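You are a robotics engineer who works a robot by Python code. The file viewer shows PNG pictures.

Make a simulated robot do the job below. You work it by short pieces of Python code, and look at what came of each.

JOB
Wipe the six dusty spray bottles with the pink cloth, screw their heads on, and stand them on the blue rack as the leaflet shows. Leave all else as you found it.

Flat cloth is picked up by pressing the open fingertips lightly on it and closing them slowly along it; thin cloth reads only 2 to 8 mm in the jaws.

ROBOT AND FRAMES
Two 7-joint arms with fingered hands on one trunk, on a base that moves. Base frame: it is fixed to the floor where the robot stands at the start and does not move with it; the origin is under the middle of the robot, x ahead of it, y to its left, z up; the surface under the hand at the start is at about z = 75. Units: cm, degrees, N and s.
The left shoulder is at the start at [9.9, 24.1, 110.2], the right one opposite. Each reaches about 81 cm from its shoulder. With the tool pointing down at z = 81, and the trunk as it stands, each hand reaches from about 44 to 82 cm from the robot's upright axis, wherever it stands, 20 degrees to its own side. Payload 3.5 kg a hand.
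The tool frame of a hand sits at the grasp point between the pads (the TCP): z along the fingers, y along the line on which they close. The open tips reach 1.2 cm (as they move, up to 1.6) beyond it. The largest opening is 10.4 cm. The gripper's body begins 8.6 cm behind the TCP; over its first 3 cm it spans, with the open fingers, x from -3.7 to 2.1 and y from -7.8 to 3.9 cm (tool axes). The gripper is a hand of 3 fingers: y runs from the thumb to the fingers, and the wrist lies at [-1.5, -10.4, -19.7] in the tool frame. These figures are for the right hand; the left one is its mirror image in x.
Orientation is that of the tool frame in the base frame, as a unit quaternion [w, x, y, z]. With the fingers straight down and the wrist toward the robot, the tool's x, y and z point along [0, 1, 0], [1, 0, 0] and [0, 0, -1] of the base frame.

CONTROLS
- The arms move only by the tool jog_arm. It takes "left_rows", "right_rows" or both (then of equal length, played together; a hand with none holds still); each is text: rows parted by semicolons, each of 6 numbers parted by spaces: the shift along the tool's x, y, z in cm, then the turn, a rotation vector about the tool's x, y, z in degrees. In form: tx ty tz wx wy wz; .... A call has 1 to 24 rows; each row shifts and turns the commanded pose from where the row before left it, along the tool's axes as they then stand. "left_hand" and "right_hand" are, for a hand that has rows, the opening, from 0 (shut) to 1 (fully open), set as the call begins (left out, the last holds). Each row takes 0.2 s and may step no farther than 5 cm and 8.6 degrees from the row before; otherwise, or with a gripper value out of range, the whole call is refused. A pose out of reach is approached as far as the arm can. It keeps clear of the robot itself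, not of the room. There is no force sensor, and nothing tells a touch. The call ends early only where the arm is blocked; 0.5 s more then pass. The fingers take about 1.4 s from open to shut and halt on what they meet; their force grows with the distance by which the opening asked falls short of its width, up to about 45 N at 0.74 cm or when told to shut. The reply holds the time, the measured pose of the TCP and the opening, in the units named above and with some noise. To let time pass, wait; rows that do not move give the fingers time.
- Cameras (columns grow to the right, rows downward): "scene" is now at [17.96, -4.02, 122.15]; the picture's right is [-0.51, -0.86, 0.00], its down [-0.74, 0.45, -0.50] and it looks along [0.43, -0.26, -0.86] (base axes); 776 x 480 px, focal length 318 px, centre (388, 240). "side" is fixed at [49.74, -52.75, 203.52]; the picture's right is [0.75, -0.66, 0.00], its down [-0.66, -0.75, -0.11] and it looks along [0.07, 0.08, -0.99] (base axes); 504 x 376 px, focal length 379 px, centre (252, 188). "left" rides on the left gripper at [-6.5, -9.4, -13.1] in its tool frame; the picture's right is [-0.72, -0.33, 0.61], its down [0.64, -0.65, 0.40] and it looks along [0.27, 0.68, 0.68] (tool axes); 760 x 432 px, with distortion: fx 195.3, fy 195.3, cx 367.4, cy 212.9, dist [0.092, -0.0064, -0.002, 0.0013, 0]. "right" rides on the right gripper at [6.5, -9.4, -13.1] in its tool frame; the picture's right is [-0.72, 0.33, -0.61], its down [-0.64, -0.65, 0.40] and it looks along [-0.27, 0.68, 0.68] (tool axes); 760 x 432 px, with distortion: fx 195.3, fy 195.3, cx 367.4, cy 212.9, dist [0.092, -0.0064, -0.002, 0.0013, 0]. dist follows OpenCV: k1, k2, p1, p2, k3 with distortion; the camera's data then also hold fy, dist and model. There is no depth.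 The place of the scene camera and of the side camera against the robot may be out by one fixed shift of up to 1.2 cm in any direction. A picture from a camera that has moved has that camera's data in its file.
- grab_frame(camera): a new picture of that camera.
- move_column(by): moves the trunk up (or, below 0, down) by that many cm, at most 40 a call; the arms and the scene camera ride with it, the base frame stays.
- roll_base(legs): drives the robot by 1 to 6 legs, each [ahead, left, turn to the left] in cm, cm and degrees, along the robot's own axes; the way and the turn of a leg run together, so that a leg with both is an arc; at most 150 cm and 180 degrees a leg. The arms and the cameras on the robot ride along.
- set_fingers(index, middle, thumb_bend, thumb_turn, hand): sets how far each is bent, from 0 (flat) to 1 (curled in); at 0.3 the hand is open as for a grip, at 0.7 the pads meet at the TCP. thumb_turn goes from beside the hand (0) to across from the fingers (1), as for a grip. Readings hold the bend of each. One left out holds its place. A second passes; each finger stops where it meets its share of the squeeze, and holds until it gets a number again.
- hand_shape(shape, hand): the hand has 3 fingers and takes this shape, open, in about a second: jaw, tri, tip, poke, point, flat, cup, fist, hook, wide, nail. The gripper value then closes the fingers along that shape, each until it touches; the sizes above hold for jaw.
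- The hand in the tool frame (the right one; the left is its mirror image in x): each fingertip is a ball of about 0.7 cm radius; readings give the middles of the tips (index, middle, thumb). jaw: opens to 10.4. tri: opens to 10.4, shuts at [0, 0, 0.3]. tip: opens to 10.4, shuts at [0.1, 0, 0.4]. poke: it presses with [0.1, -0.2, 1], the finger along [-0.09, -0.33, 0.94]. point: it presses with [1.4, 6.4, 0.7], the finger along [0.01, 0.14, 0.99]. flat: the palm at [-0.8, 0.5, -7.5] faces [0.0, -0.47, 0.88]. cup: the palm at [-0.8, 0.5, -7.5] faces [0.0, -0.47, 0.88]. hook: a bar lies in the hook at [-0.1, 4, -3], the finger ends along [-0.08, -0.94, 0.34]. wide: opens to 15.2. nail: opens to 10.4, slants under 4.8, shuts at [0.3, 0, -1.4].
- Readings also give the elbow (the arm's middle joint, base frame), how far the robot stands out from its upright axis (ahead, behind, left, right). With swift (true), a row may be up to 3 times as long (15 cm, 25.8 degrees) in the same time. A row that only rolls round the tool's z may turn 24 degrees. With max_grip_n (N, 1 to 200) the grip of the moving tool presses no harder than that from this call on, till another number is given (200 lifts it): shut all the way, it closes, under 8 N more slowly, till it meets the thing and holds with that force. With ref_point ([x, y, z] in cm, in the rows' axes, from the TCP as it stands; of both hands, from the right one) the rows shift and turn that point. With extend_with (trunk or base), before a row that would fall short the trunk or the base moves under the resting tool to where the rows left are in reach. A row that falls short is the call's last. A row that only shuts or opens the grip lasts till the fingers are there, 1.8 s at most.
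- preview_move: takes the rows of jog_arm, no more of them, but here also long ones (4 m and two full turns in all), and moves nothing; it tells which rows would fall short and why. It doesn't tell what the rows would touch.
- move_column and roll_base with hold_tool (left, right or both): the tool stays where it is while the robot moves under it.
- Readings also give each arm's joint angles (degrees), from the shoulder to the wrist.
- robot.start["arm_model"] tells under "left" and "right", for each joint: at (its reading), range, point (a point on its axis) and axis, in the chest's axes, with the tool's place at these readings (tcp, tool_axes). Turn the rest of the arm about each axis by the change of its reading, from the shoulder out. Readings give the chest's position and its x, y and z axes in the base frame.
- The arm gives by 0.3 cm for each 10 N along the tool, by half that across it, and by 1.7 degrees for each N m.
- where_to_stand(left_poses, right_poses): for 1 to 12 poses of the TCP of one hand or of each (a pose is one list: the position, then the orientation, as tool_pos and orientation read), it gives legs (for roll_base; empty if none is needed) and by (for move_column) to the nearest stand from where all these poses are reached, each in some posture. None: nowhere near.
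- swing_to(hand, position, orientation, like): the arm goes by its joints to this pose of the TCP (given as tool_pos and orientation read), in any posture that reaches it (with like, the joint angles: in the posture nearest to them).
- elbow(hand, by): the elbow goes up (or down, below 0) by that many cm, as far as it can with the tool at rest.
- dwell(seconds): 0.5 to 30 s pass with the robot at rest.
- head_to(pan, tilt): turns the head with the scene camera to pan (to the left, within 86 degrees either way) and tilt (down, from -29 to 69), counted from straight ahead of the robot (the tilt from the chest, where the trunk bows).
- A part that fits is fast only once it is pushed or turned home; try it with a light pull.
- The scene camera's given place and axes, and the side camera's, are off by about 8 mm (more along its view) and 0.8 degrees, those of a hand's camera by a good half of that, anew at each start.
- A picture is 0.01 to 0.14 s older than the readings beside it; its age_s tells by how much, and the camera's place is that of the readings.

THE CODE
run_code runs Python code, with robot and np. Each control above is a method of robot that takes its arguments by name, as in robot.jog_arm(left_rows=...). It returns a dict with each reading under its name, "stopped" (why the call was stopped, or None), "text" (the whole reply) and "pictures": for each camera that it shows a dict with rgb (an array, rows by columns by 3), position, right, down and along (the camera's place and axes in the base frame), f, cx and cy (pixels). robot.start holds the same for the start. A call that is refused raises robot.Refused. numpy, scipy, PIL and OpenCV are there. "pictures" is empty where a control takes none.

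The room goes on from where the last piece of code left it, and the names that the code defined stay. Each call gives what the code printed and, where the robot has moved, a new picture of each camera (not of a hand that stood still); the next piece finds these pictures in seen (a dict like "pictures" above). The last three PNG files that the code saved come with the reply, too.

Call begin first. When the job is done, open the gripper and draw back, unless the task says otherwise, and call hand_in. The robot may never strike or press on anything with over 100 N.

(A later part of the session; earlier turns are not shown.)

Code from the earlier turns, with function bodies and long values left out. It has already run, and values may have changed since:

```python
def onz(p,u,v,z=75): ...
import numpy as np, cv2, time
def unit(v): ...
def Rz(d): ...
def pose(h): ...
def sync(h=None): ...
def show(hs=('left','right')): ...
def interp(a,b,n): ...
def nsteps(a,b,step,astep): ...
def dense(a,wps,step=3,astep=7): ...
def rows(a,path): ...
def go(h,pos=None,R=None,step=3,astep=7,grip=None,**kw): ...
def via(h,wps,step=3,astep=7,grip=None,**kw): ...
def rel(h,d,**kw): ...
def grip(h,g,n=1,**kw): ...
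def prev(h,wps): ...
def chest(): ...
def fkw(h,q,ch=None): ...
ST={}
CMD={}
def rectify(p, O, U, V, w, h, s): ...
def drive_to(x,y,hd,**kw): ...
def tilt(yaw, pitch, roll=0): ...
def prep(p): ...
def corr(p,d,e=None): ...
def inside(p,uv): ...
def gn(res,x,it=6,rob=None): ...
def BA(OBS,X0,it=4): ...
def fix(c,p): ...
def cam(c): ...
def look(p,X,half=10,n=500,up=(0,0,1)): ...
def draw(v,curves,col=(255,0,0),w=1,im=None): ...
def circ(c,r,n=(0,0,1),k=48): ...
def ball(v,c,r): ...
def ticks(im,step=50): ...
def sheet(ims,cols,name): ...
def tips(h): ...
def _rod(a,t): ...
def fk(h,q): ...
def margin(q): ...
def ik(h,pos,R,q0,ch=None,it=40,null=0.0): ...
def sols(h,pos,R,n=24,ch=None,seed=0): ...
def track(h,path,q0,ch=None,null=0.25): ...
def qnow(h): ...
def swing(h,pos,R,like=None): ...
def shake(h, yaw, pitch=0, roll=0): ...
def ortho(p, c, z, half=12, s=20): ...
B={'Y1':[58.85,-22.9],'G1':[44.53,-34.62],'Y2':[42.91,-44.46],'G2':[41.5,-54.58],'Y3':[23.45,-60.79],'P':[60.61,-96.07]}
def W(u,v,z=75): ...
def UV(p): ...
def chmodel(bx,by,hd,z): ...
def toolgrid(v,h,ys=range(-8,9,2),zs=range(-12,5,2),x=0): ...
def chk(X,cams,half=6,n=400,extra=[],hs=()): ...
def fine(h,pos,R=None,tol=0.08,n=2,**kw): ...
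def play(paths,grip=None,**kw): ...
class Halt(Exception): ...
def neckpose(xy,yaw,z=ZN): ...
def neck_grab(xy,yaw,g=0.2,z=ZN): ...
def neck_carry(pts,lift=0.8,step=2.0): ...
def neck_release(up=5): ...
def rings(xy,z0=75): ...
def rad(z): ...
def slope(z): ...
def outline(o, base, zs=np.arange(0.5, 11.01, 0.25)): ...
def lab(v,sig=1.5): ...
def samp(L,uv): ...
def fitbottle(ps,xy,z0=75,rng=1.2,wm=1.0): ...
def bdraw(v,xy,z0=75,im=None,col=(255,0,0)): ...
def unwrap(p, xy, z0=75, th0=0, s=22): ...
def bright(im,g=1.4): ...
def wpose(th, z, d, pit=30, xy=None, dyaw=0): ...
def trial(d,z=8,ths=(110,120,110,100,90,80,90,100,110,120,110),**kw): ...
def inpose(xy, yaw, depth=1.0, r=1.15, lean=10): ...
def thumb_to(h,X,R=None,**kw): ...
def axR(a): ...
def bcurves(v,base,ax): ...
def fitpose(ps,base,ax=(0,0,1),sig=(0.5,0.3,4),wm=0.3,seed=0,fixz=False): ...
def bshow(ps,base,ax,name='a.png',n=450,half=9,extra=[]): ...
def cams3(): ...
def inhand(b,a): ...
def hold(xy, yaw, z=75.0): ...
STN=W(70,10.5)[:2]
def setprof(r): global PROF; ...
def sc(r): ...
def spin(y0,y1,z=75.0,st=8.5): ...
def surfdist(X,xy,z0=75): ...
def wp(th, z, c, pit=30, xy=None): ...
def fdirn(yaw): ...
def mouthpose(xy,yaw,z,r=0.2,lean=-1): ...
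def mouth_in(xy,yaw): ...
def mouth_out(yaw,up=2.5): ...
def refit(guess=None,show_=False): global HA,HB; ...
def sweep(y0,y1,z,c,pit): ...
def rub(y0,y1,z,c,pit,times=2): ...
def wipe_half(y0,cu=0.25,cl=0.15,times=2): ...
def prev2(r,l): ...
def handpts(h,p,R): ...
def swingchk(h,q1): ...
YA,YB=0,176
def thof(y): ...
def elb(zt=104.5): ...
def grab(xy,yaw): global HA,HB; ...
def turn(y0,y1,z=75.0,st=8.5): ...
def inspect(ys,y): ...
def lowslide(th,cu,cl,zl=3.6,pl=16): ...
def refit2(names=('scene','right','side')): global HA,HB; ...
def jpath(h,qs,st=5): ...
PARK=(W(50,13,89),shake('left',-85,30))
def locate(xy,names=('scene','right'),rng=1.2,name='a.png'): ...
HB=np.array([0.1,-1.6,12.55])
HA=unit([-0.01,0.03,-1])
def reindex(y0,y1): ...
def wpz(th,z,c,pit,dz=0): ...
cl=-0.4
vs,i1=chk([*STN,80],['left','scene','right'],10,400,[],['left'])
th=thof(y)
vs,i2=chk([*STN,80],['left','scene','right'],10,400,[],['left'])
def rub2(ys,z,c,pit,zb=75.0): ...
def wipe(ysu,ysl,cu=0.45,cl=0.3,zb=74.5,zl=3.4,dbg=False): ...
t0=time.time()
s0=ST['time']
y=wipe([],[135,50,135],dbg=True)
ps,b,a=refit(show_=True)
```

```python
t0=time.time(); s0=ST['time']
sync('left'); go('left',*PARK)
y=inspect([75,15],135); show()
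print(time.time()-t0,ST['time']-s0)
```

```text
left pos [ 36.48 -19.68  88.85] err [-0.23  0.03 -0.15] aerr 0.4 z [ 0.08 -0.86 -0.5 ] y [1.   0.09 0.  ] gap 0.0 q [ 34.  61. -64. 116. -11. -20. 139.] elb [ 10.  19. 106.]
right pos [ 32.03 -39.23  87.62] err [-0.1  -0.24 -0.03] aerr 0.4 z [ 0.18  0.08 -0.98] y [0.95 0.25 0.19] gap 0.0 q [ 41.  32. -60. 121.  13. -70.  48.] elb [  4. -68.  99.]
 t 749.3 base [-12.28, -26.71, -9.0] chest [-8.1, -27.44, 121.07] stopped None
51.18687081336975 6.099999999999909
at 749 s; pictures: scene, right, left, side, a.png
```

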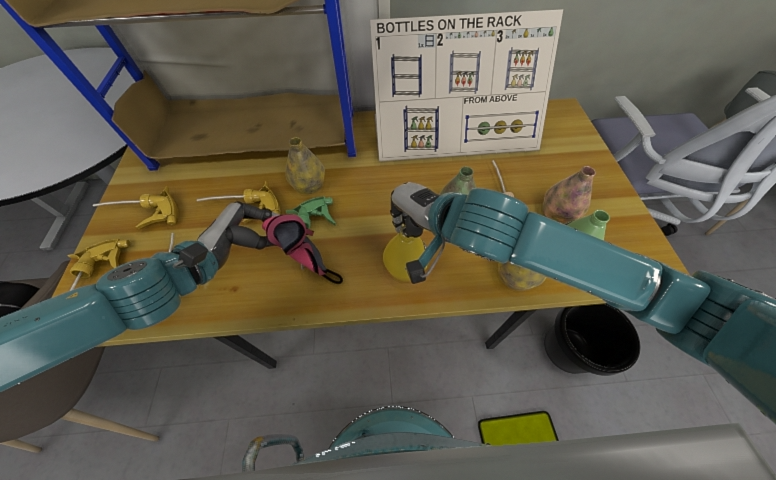

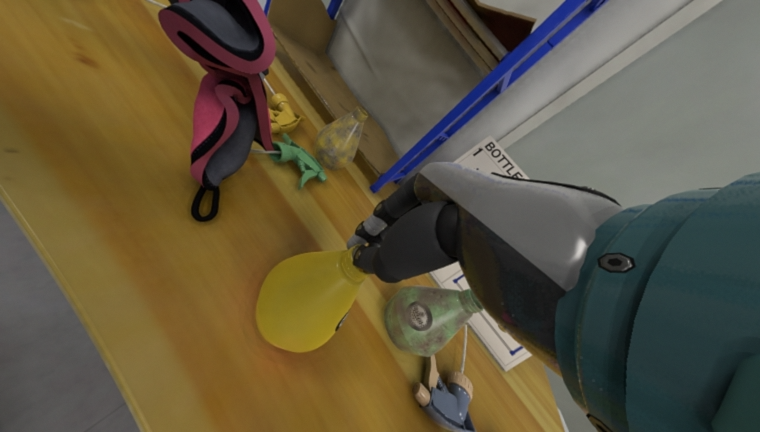

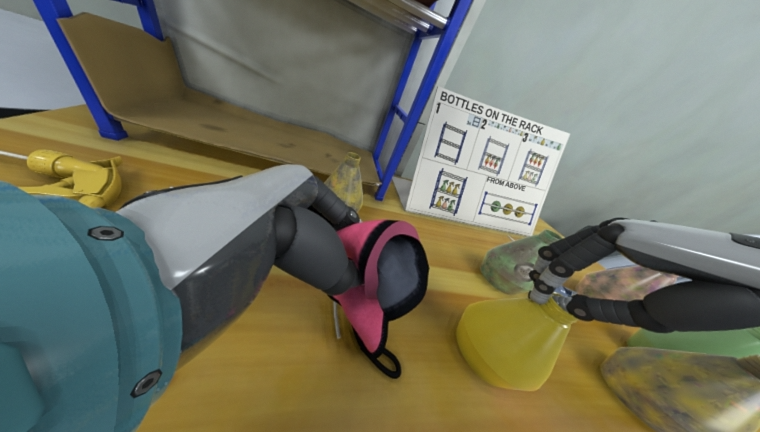

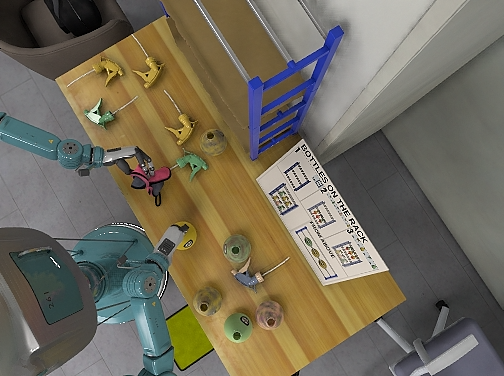

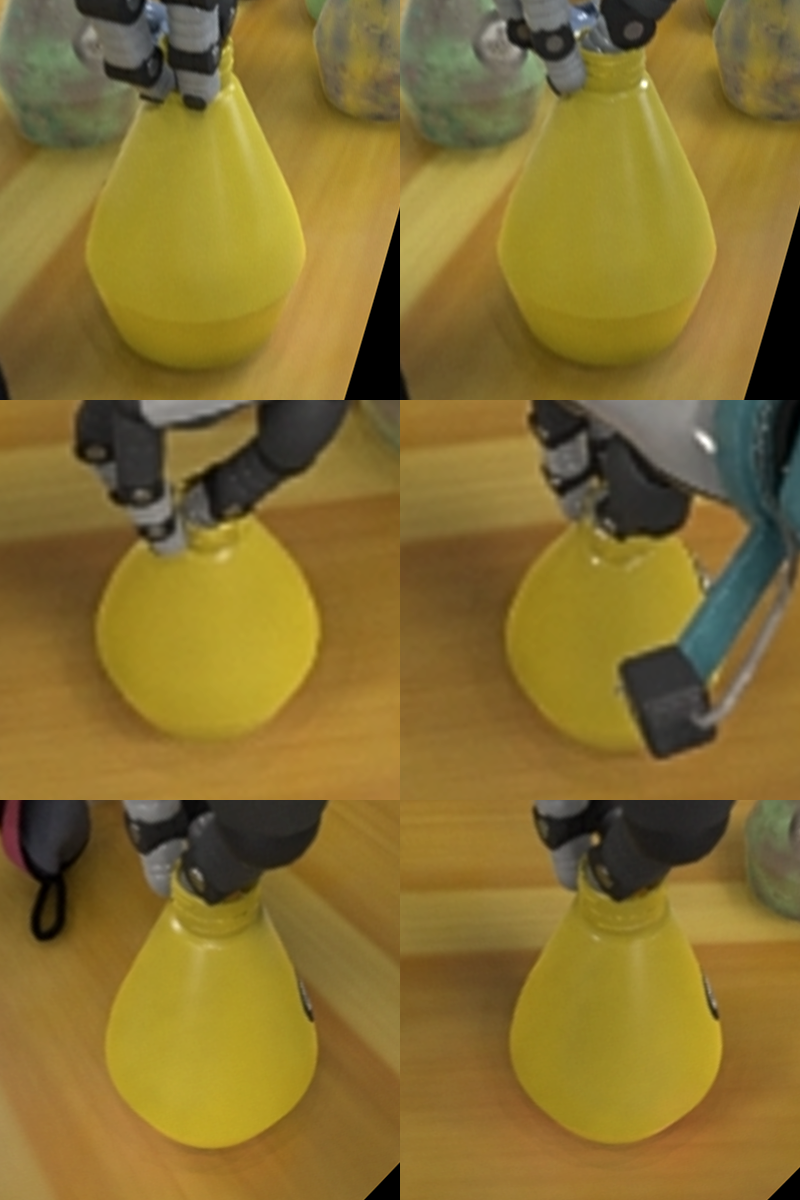

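```python
def mouth_out(yaw,xy=None):
    p,R=CMD['right']
    if xy is None: xy=(p+R@(HB+13.3*HA))[:2]
    tgt=mouthpose(xy,yaw,87.65,0.25,0)
    play({'right':[CMD['right']]+interp(CMD['right'],tgt,max(3,nsteps(CMD['right'],tgt,1,5)))},{'right':0.085})
    go('right',*mouthpose(xy,yaw,90.0,0.2,-1),step=0.7)
def put(name,uv,yaw,path=[]):
    G=W(*uv)[:2]; p,R=CMD['right']
    via('right',[(p+[0,0,0.9],R)]+path+[hold(G,yaw,76.0),hold(G,yaw,75.0)],step=2.8,astep=8)
    mouth_out(yaw); B[name]=list(G)
def fetch(name,yaw,path,pre=[]):
    via('right',pre+[mouthpose(B[name],yaw,91.5),mouthpose(B[name],yaw,90.3)],step=3.5,astep=8.3)
    xy=locate(B[name],name='b.png')
    if np.linalg.norm(xy-np.array(B[name]))>0.9: raise Halt('moved')
    global HB,HA
    mouth_in(xy,yaw); HB=np.array([0.2,-2.0,12.5]); HA=unit([-0.02,0.06,-1])
    via('right',[hold(xy,yaw,75.8)]+[hold(W(u,v),y,z) for u,v,y,z in path]+[hold(STN,0,75.8),hold(STN,0,75.15)],step=2.8,astep=8)
    elb(); return refit()
t0=time.time(); s0=ST['time']
put('Y2',(72.5,24),40,[hold(W(71,17),30,76)])
fetch('G2',30,[(82,16,20,75.8),(77,11,10,75.8)],pre=[mouthpose(B['Y2'],40,92)])
FULL=[0,176,150,176,0]
y=wipe([0,176,0],[0,176,0,25,0],cu=0.35,cl=0.1,dbg=True)
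ps,b,a=refit()
y=inspect([0,90,178],y)
print(time.time()-t0,ST['time']-s0,ST['left_fingertips'])
```

```text
located [ 41.56 -54.58] [83.7  23.19] moved [0.06 0.  ] views [array([-0.04,  0.02]), array([-0.01, -0.04])]
in: thumb [-0.18 -0.09 -1.11] gap 0.0 [[0.64, 0.54, 0.28], [-1.09, 0.59, 0.29], [-0.05, -0.53, 0.22]]
bottle [ 31.05 -39.    75.32] [0.01 0.01 1.  ] in hand [ 0.37 -2.1  12.06] [-0.01  0.07 -1.  ]
left pos [ 28.35 -33.9   78.45] err [-0.11 -0.12 -0.06] aerr 0.5 z [ 0.36 -0.88 -0.31] y [0.92 0.38 0.01] gap 0.0 q [ 14.  24. -68.  95. 111.  43.  -6.] elb [ 3.  5. 92.]
right pos [ 32.25 -39.43  87.23] err [-0.15 -0.13  0.55] aerr 0.4 z [ 0.07 -0.01 -1.  ] y [1.   0.   0.07] gap 0.0 q [ 54.  27. -73. 116.  15. -87.  67.] elb [  9. -66. 102.]
 t 788.7 base [-12.28, -26.71, -9.0] chest [-8.18, -27.46, 120.92] stopped None
left pos [ 36.44 -19.58  88.71] err [-0.27  0.13 -0.29] aerr 0.6 z [ 0.08 -0.87 -0.49] y [1.   0.09 0.  ] gap 0.0 q [ 43.  63. -75. 116. 158.  20. -26.] elb [ 12.  20. 108.]
right pos [ 32.18 -39.43  87.24] err [-0.22 -0.13  0.16] aerr 0.4 z [ 0.07 -0.01 -1.  ] y [ 1.   -0.    0.07] gap 0.0 q [ 55.  28. -74. 117.  15. -87.  68.] elb [  9. -66. 103.]
 t 790.6 base [-12.28, -26.72, -9.0] chest [-8.04, -27.32, 121.11] stopped None
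bottle [ 30.95 -39.58  74.88] [-0.    0.02  1.  ] in hand [-0.02 -2.14 12.23] [ 0.01  0.07 -1.  ]
402.3614857196808 47.40000000000009 [[-0.5, -0.63, 0.14], [1.04, 0.76, 0.86], [1.56, -1.45, 0.11]]
at 797 s; pictures: scene, right, side, b.png, a.png
```

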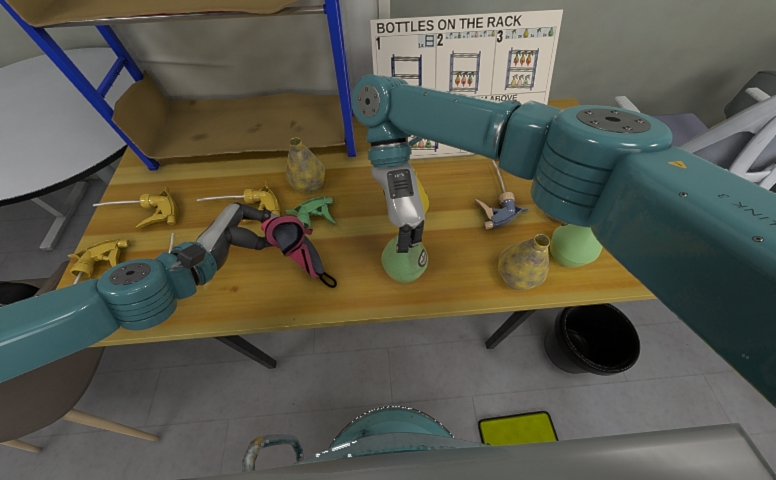

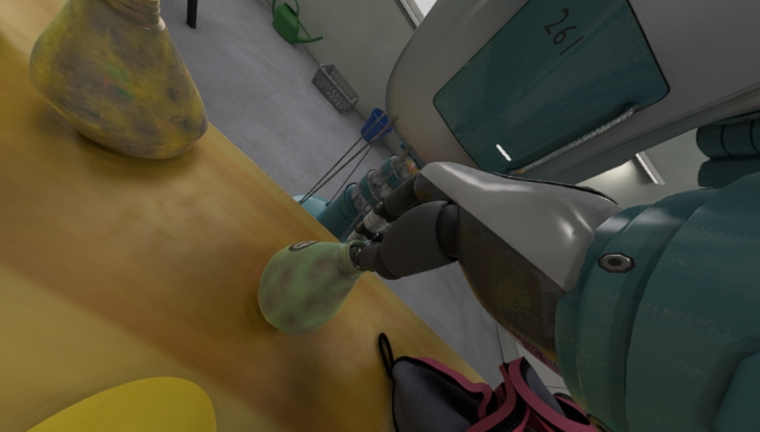

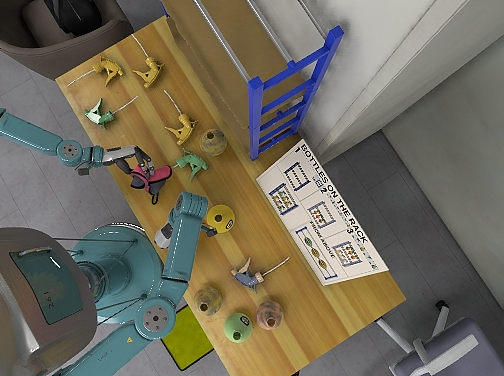

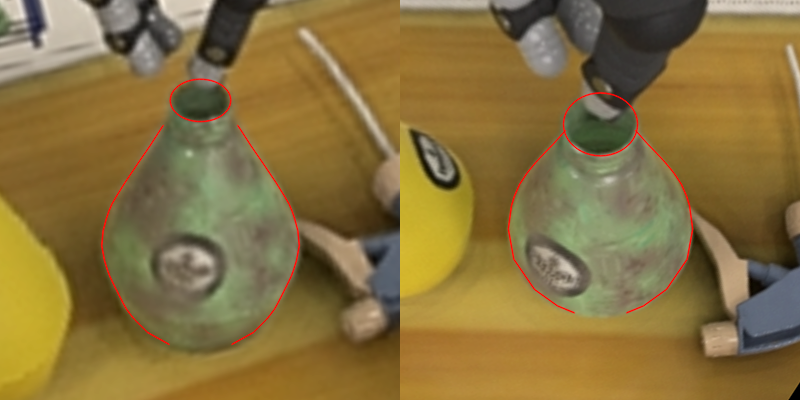

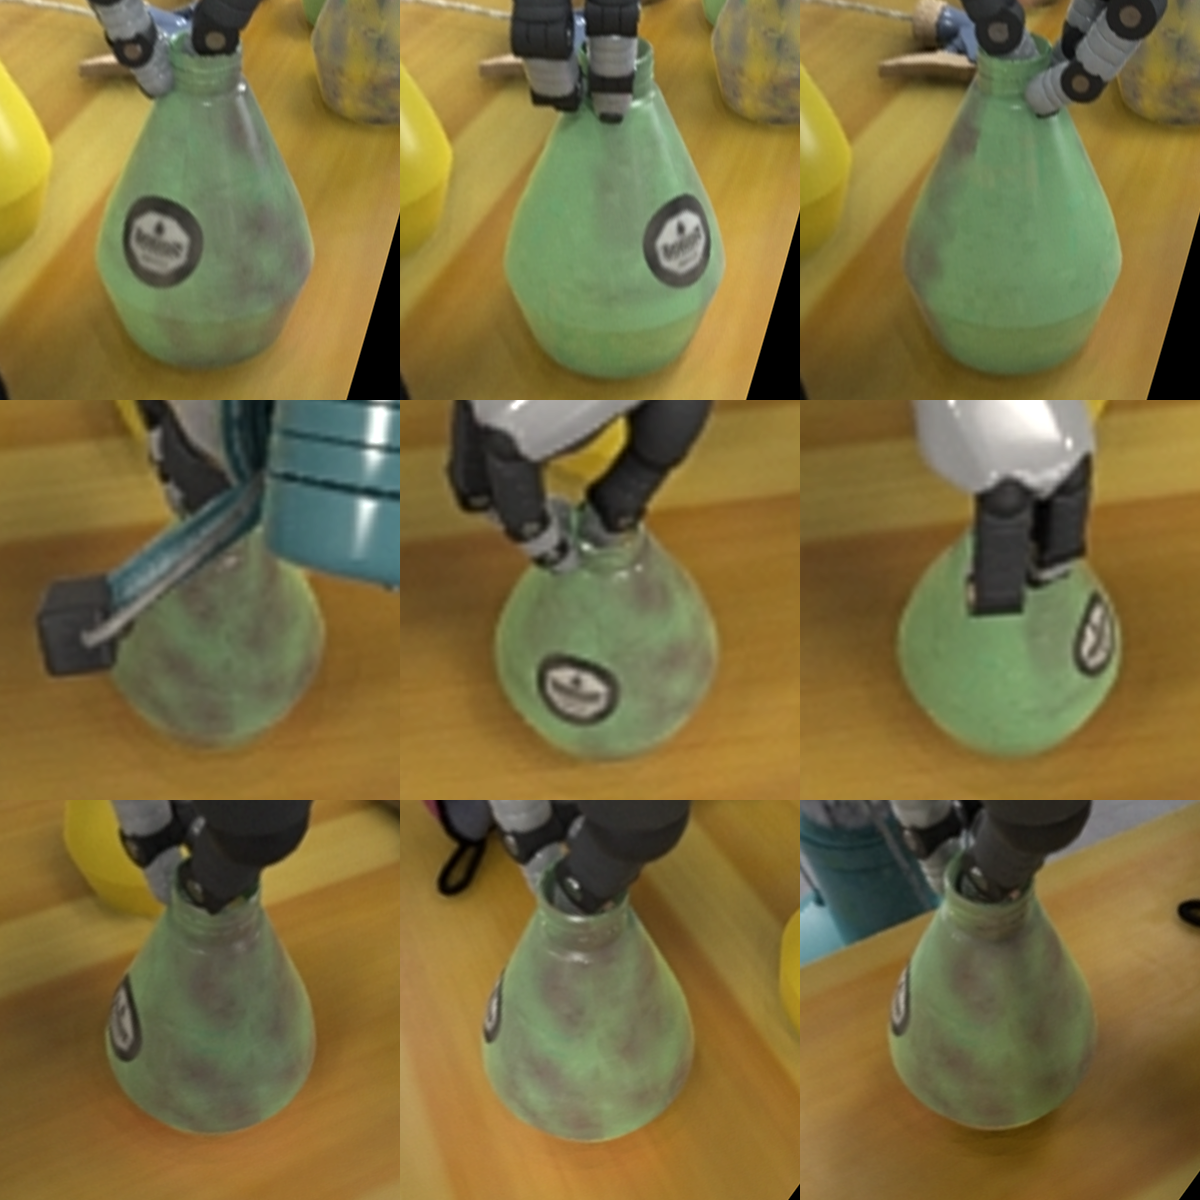

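```python
t0=time.time(); s0=ST['time']
ps,b,a=refit()
y=wipe([178,0,90],[90,0,90],cu=-0.1,cl=-0.2,dbg=True)
ps,b,a=refit()
y=inspect([90,178],y)
print(time.time()-t0,ST['time']-s0,ST['left_fingertips'])
```

```text
bottle [ 30.67 -39.31  74.92] [0.   0.02 1.  ] in hand [ 0.27 -2.06 12.21] [-0.01  0.07 -1.  ]
left pos [ 30.76 -33.65  78.55] err [ 0.02 -0.19  0.04] aerr 0.3 z [-0.02 -0.95 -0.3 ] y [ 1.   -0.02 -0.  ] gap 0.0 q [ 31.  34. -77.  89.  98.  20.  22.] elb [11.  8. 97.]
right pos [ 31.36 -38.22  87.27] err [ 0.13 -0.28  0.43] aerr 0.7 z [ 0.03  0.07 -1.  ] y [0.01 1.   0.07] gap 0.0 q [ 74.  33. -84.  91. 102. -53. -53.] elb [ 12. -69. 110.]
 t 813.0 base [-12.28, -26.71, -9.0] chest [-8.26, -27.43, 120.91] stopped None
left pos [ 36.66 -19.82  89.09] err [-0.05 -0.11  0.09] aerr 0.5 z [ 0.08 -0.86 -0.5 ] y [1.   0.09 0.  ] gap 0.0 q [ 55.  63. -89. 116. 150.  23. -15.] elb [ 14.  20. 110.]
right pos [ 31.21 -38.14  87.27] err [-0.02 -0.2   0.03] aerr 0.2 z [ 0.01  0.08 -1.  ] y [0.   1.   0.08] gap 0.0 q [ 74.  33. -84.  91. 102. -54. -53.] elb [ 12. -69. 110.]
 t 815.0 base [-12.28, -26.72, -9.0] chest [-8.21, -27.45, 120.91] stopped None
bottle [ 30.84 -39.05  75.09] [ 0.01 -0.03  1.  ] in hand [ 0.54 -1.83 12.07] [-0.02  0.05 -1.  ]
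179.52302837371826 21.899999999999977 [[-0.41, -1.14, -0.14], [1.49, 0.86, 0.84], [1.71, -1.33, 0.1]]
at 819 s; pictures: scene, left, side, a.png
```

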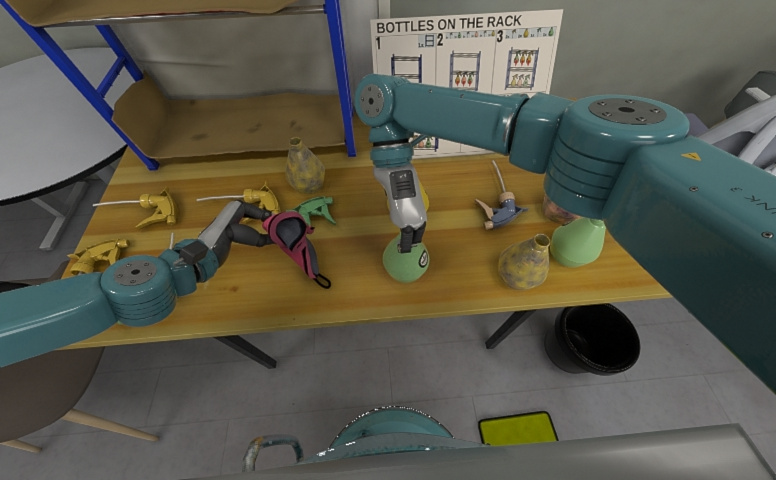

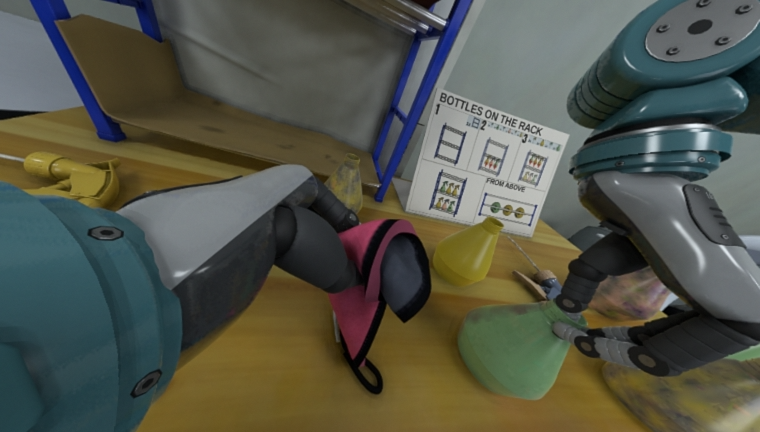

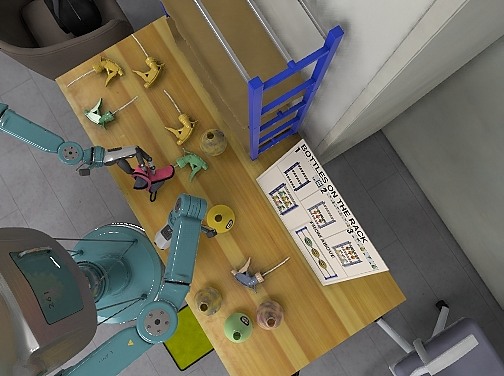

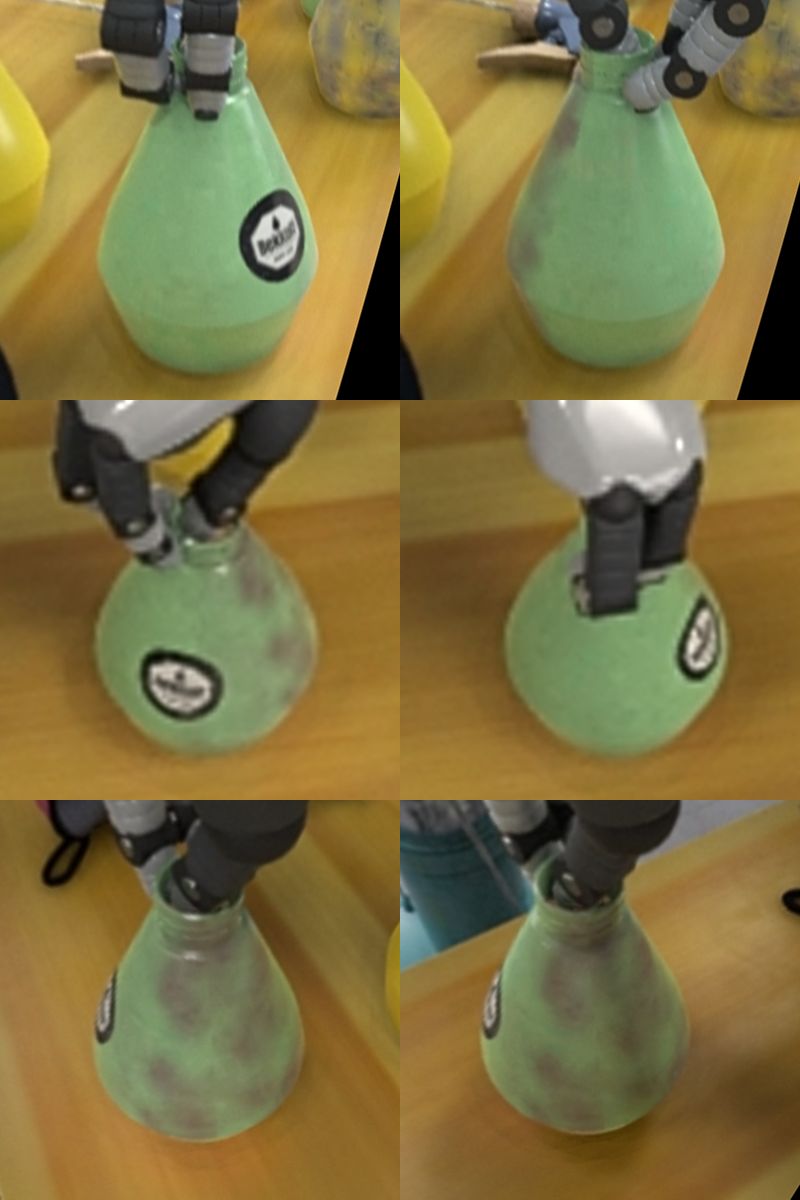

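```python
import datetime
reindex(178,0)
y=wipe([0,176,150,176,0,30,0],[0,176,150,176,0,30,0],cu=-0.1,cl=-0.2)
refit()
y=inspect([0,90,178],y)
```

```text
elbow 109.31 -> 105.02 [ 62.  29. -73. 119.  27. -91.  69.]
reindex [ 30.13 -39.67] [ 29.99 -39.69]
in: thumb [ 0.07 -0.16 -1.08] gap 0.19 [[0.59, 0.35, 0.3], [-1.09, 0.42, 0.28], [0.01, -0.95, 0.11]]
bottle [ 29.73 -39.87  74.99] [-0.02 -0.    1.  ] in hand [ 0.23 -1.25 12.27] [-0.01 -0.05 -1.  ]
left pos [ 36.62 -20.16  88.74] err [-0.09 -0.45 -0.26] aerr 0.5 z [ 0.08 -0.86 -0.5 ] y [1.   0.09 0.  ] gap 0.0 q [ 53.  62. -87. 116. 152.  24. -16.] elb [ 13.  19. 110.]
right pos [ 33.01 -39.6   87.16] err [ 0.04 -0.37  0.06] aerr 0.4 z [-0.04 -0.01 -1.  ] y [ 1.   -0.   -0.04] gap 0.0 q [ 64.  27. -78. 111.  28. -85.  70.] elb [ 12. -66. 106.]
 t 865.5 base [-12.28, -26.71, -9.0] chest [-8.06, -27.35, 121.05] stopped None
bottle [ 31.43 -40.29  74.77] [-0.01 -0.02  1.  ] in hand [-0.53 -1.04 12.45] [-0.03 -0.05 -1.  ]
at 872 s; pictures: scene, right, left, side, a.png
```

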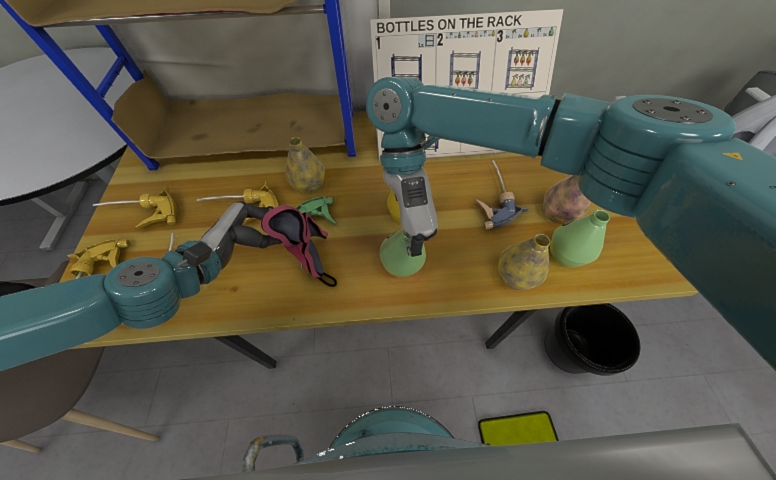

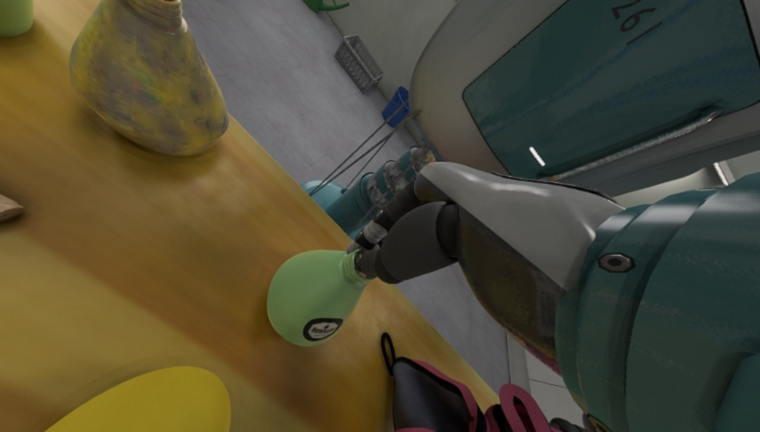

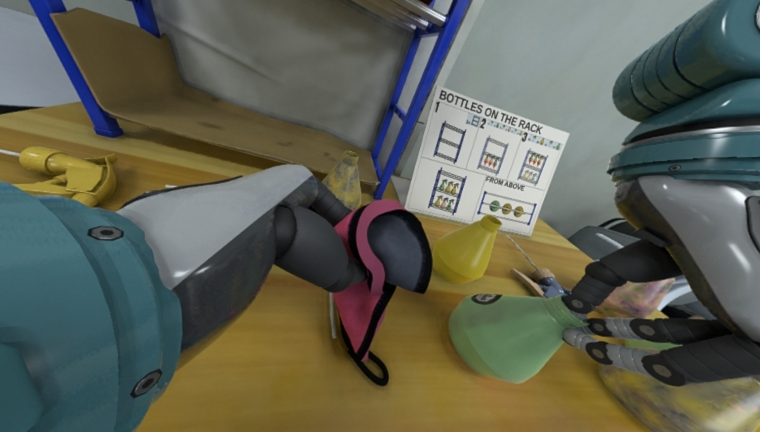

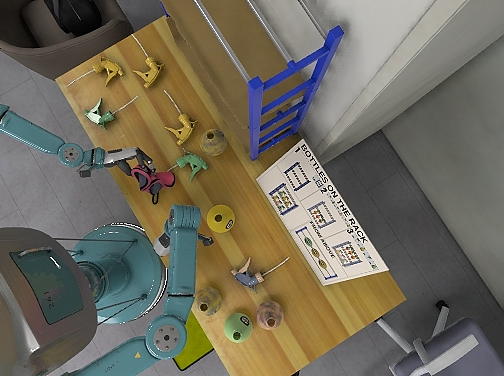

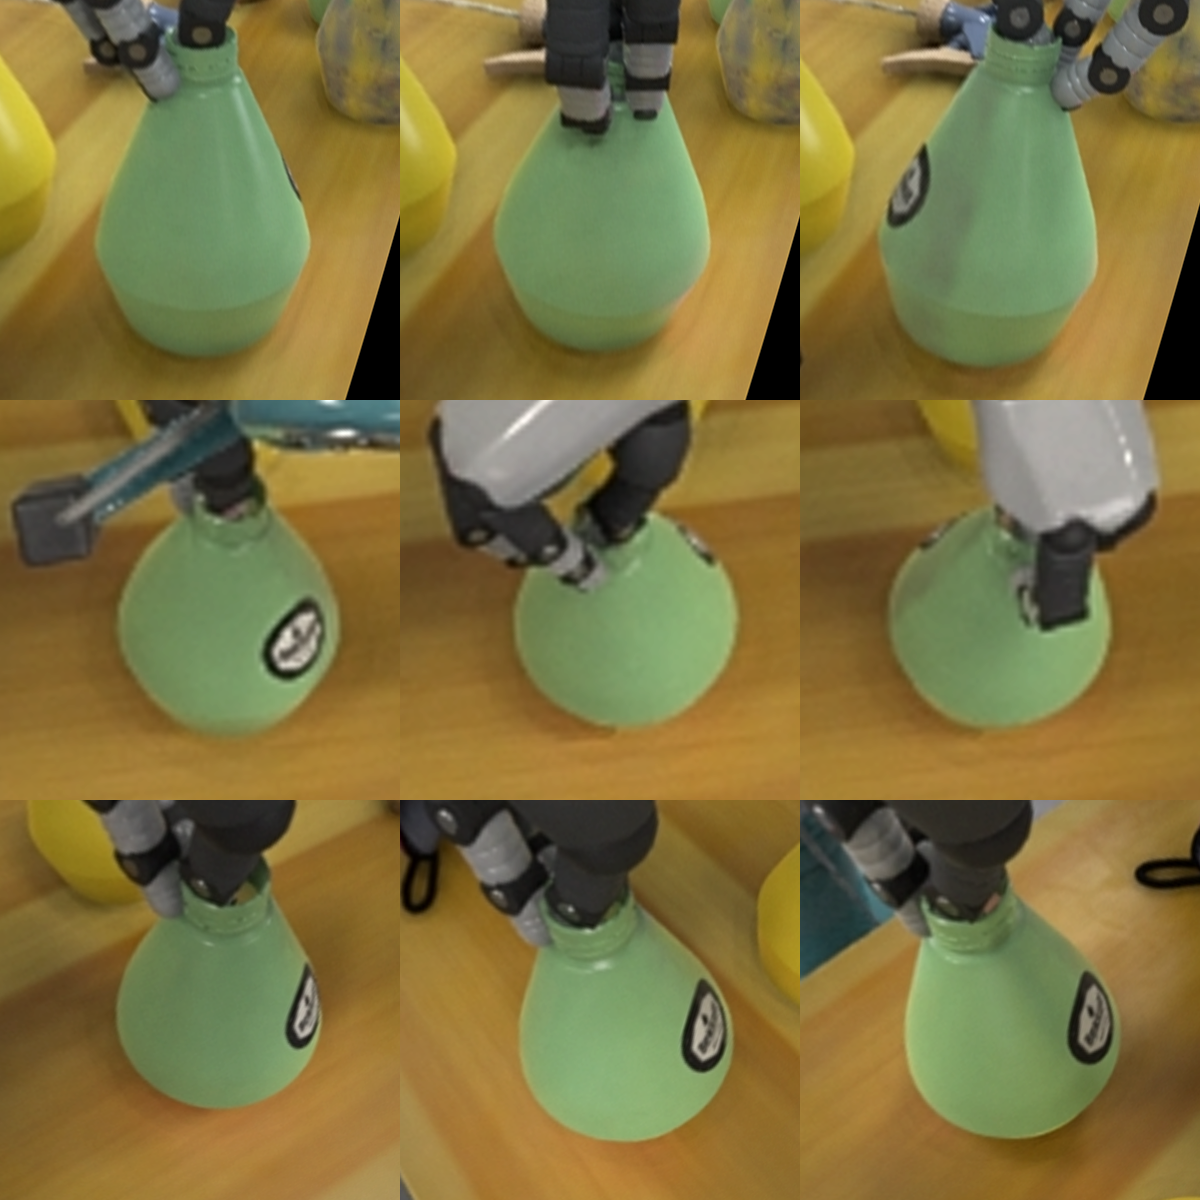

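```python
print(STN,YA,YB)
reindex(178,100)
y=wipe([70,150,70,150],[150,70,150,70],cu=-0.15,cl=-0.2)
refit()
y=inspect([70,120,178],y)
```

```text
[ 31.14 -39.08] 0 176
reindex [ 30.37 -39.52] [ 30.53 -39.63]
in: thumb [ 0.07 -0.1  -1.26] gap 0.19 [[0.45, 0.28, 0.36], [-1.16, 0.47, 0.28], [0.09, -0.83, 0.16]]
bottle [ 30.93 -40.07  75.09] [-0.01  0.02  1.  ] in hand [-0.45 -1.26 12.28] [ 0.01 -0.   -1.  ]
left pos [ 36.64 -20.25  89.04] err [-0.07 -0.54  0.04] aerr 0.2 z [ 0.08 -0.86 -0.5 ] y [ 1.    0.09 -0.  ] gap 0.0 q [ 52.  63. -84. 117. 157.  23. -22.] elb [ 13.  20. 109.]
right pos [ 30.99 -38.01  87.24] err [-0.32 -0.24  0.06] aerr 0.2 z [-0.01  0.   -1.  ] y [ 0.34  0.94 -0.  ] gap 0.0 q [ 82.  35. -95. 102.  84. -44. -15.] elb [ 13. -70. 113.]
 t 901.9 base [-12.28, -26.72, -9.0] chest [-8.02, -27.6, 120.45] stopped None
bottle [ 30.26 -39.33  74.93] [-0. -0.  1.] in hand [ 0.11 -1.47 12.32] [ 0.01 -0.   -1.  ]
at 907 s; pictures: scene, right, left, side, a.png
```

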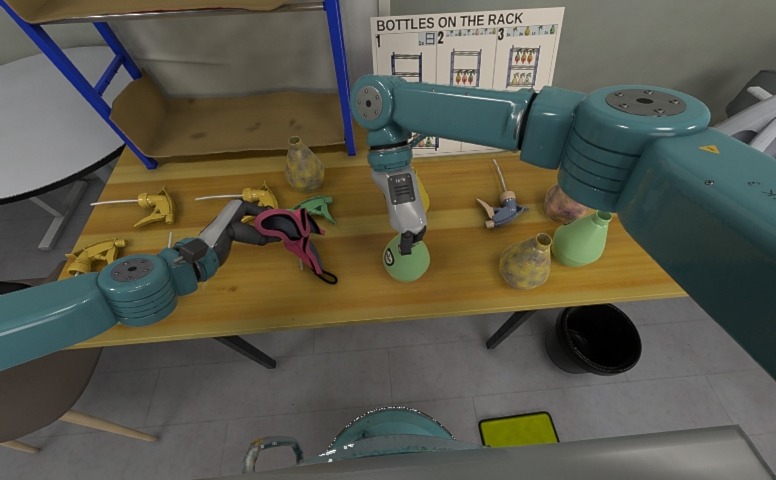

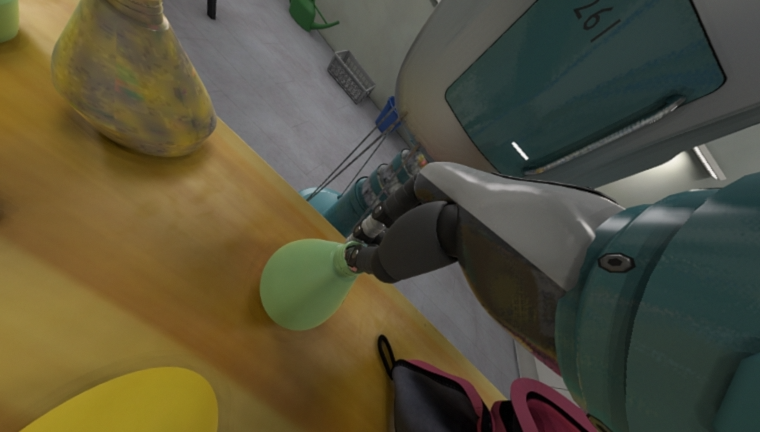

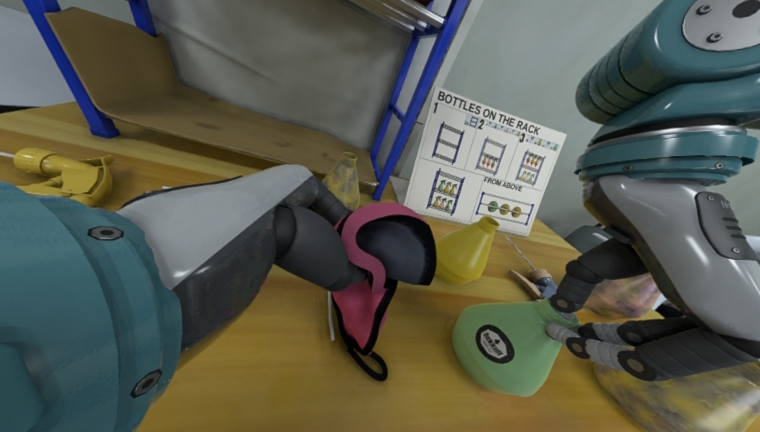

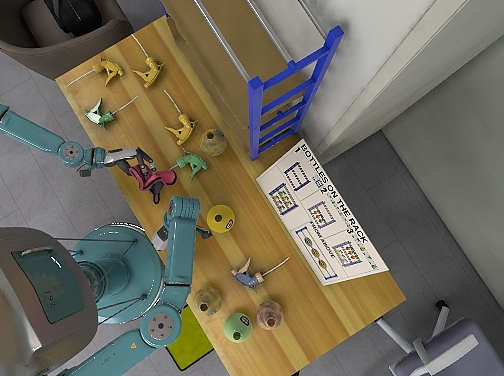

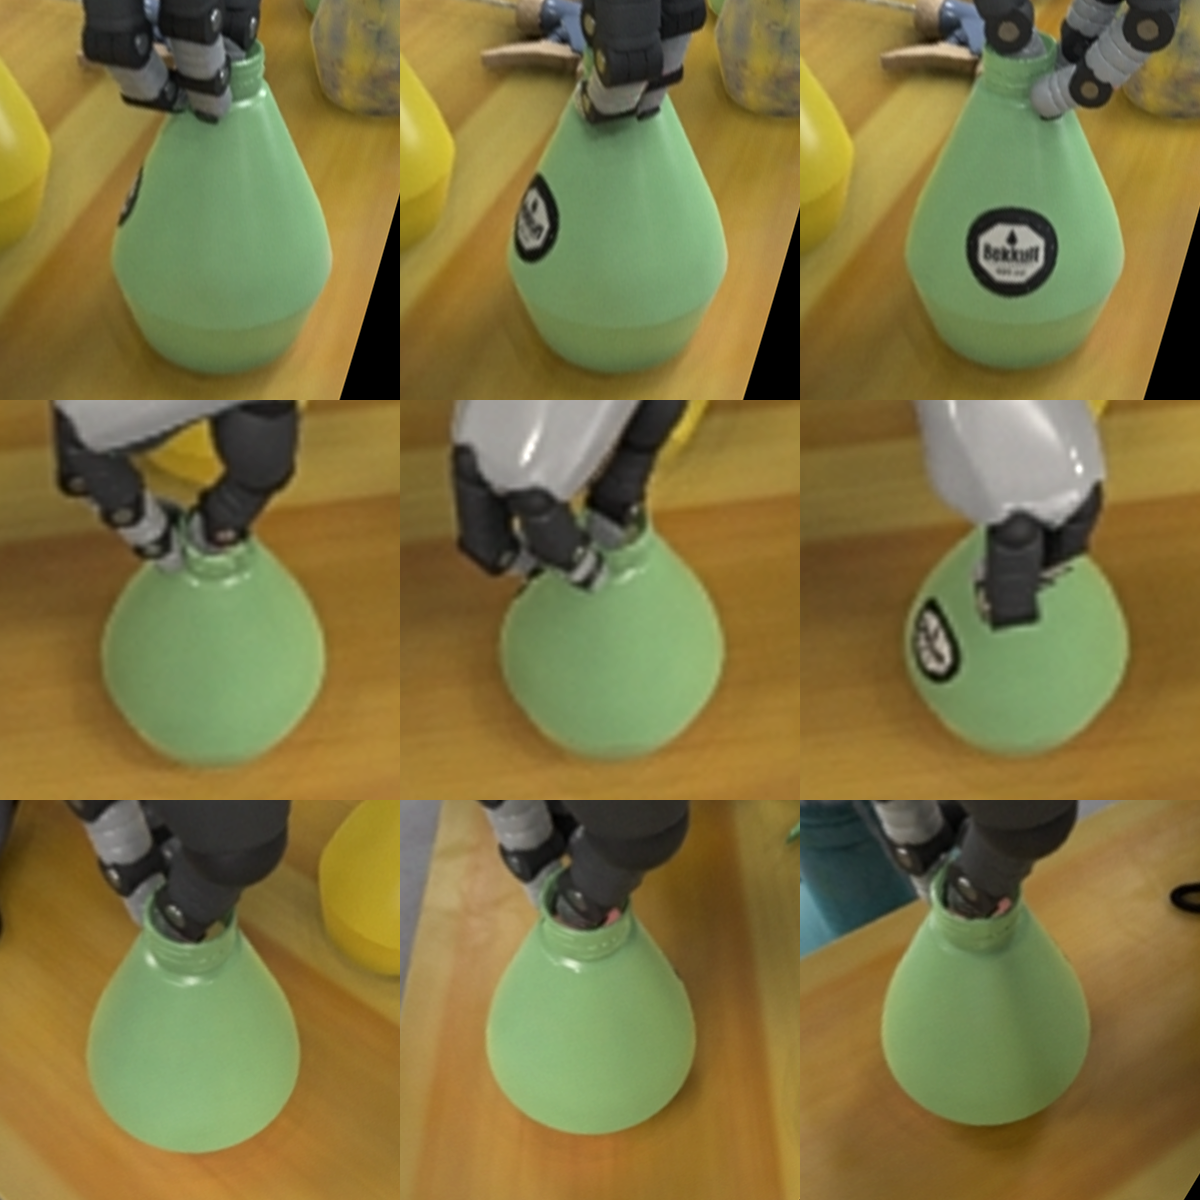

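```python
y=inspect([35,0],178)
p=cam('scene')
v=ortho(p,W(88,20),76,(25,18),18)
im=draw(v,[circ(W(83,23,76),4.4)])
im.save('b.png') if hasattr(im,'save') else print(type(im))
elb(); show()
```

```text
Traceback (most recent call last):
  File "code91", line 4, in <module>
    im=draw(v,[circ(W(83,23,76),4.4)])
IndexError: only integers, slices (`:`), ellipsis (`...`), numpy.newaxis (`None`) and integer or boolean arrays are valid indices
at 912 s; pictures: scene, right, side, a.png
```

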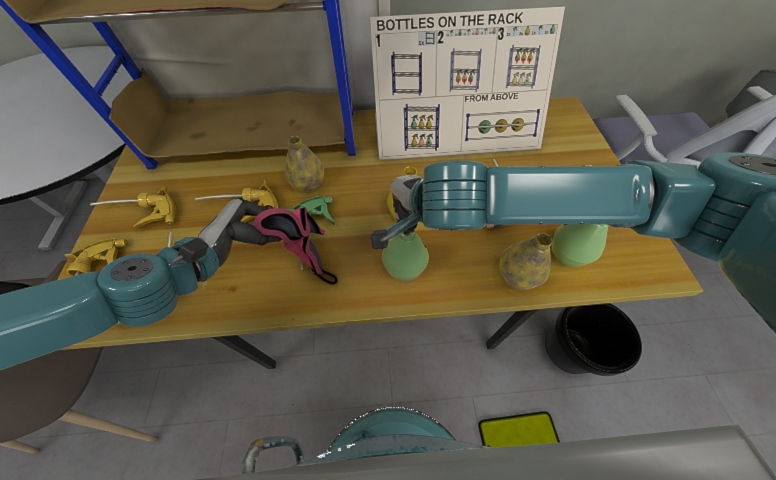

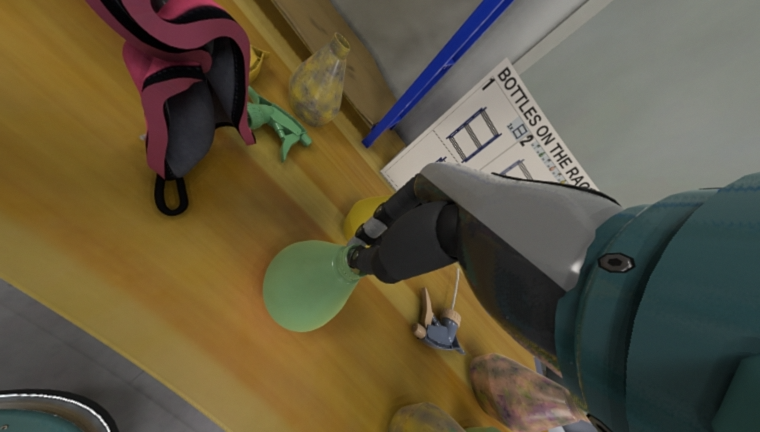

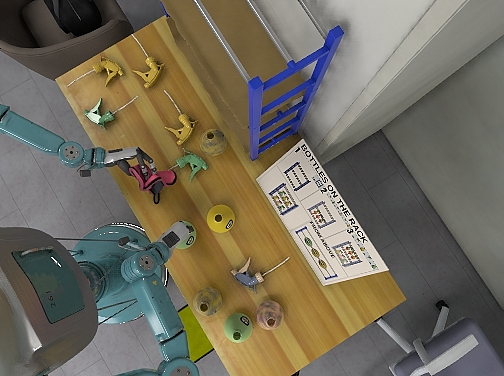

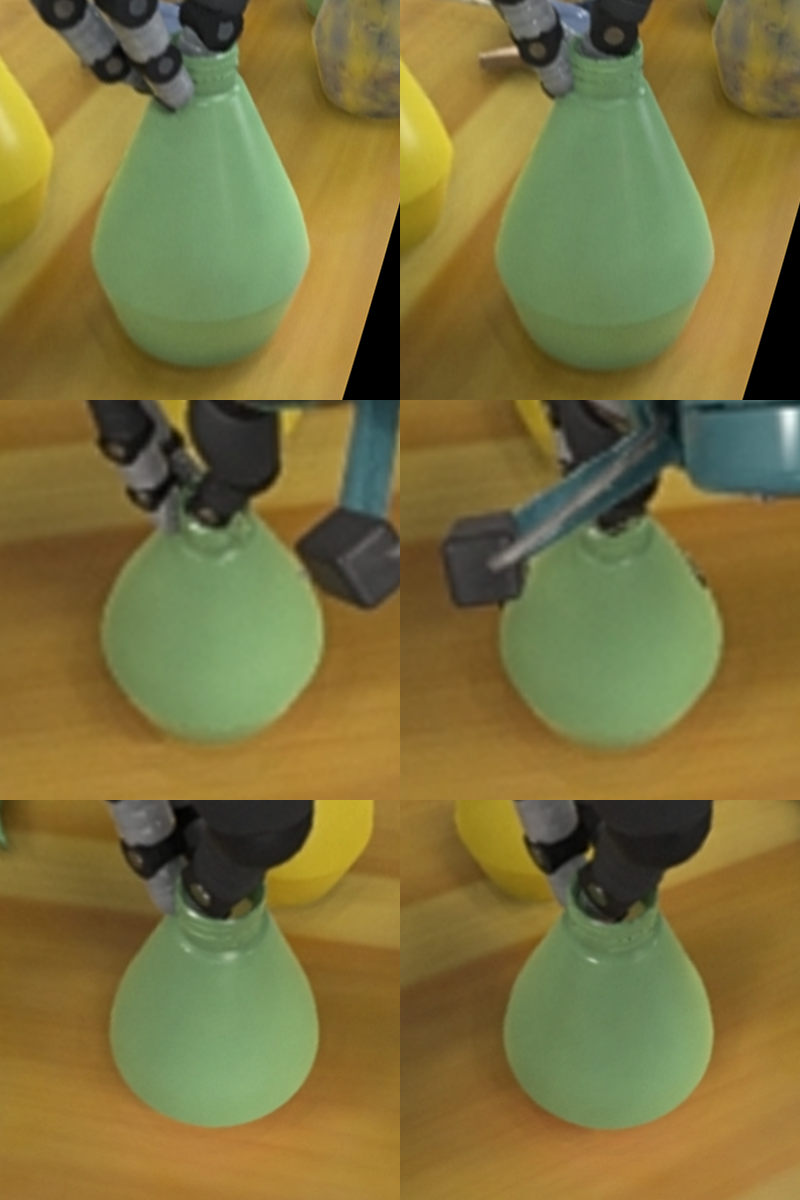

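```python
ps=cams3()
print([p.keys() for p in ps][0])
ps_=cam('side'); pr=cam('right')
print(UV(onz(ps_,230,270,76)), UV(onz(pr,425,288,76)), UV(onz(pr,418,330,76)))
v=look(ps_,W(86,22,76),16,600); im=draw(v,[circ(W(82.5,23,76),4.0),circ(W(82.5,23,79.3),4.58)]); im.save('b.png')
elb(); show()
```

```text
dict_keys(['position', 'right', 'down', 'along', 'f', 'cx', 'cy', 'fy', 'dist', 'model', 'age_s', 'rgb', 'name'])
[88.71 17.46] [89.14 25.47] [89.84 17.99]
Traceback (most recent call last):
  File "code92", line 5, in <module>
    v=look(ps_,W(86,22,76),16,600); im=draw(v,[circ(W(82.5,23,76),4.0),circ(W(82.5,23,79.3),4.58)]); im.save('b.png')
                                                                                                     ^^^^^^^
AttributeError: 'numpy.ndarray' object has no attribute 'save'. Did you mean: 'ravel'?
at 912 s; pictures: none, as the robot has not moved
```

```python
elb(); refit()
put('G2',(83,23),20,[hold(W(83,13),10,76.0)])
go('right',CMD['right'][0]+[0,0,2.5]); show()
xy=locate(B['G2'],name='a.png'); B['G2']=list(xy)
```

```text
elbow 108.06 -> 105.31 [ 64.  29. -79. 115.  26. -85.  73.]
bottle [ 31.   -39.42  74.84] [-0.  0.  1.] in hand [ 0.07 -1.4  12.43] [ 0.01  0.   -1.  ]
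left pos [ 36.71 -20.37  89.04] err [ 0.   -0.66  0.04] aerr 0.4 z [ 0.08 -0.87 -0.5 ] y [ 1.    0.09 -0.  ] gap 0.0 q [ 52.  63. -84. 117. 157.  23. -22.] elb [ 13.  19. 109.]
right pos [ 42.31 -53.75  92.5 ] err [-0.5  -0.35 -0.23] aerr 0.6 z [-0.02 -0.01 -1.  ] y [ 0.94  0.34 -0.03] gap 0.8 q [ 77.  43. -75.  92.  63. -58.  22.] elb [ 10. -73. 113.]
 t 919.6 base [-12.28, -26.72, -9.0] chest [-8.03, -27.46, 120.46] stopped None
located [ 41.33 -53.95] [83.11 22.87] moved [-0.15 -0.09] views [array([-0.07,  0.08]), array([ 0.05, -0.01])]
at 920 s; pictures: scene, right, side, a.png
```

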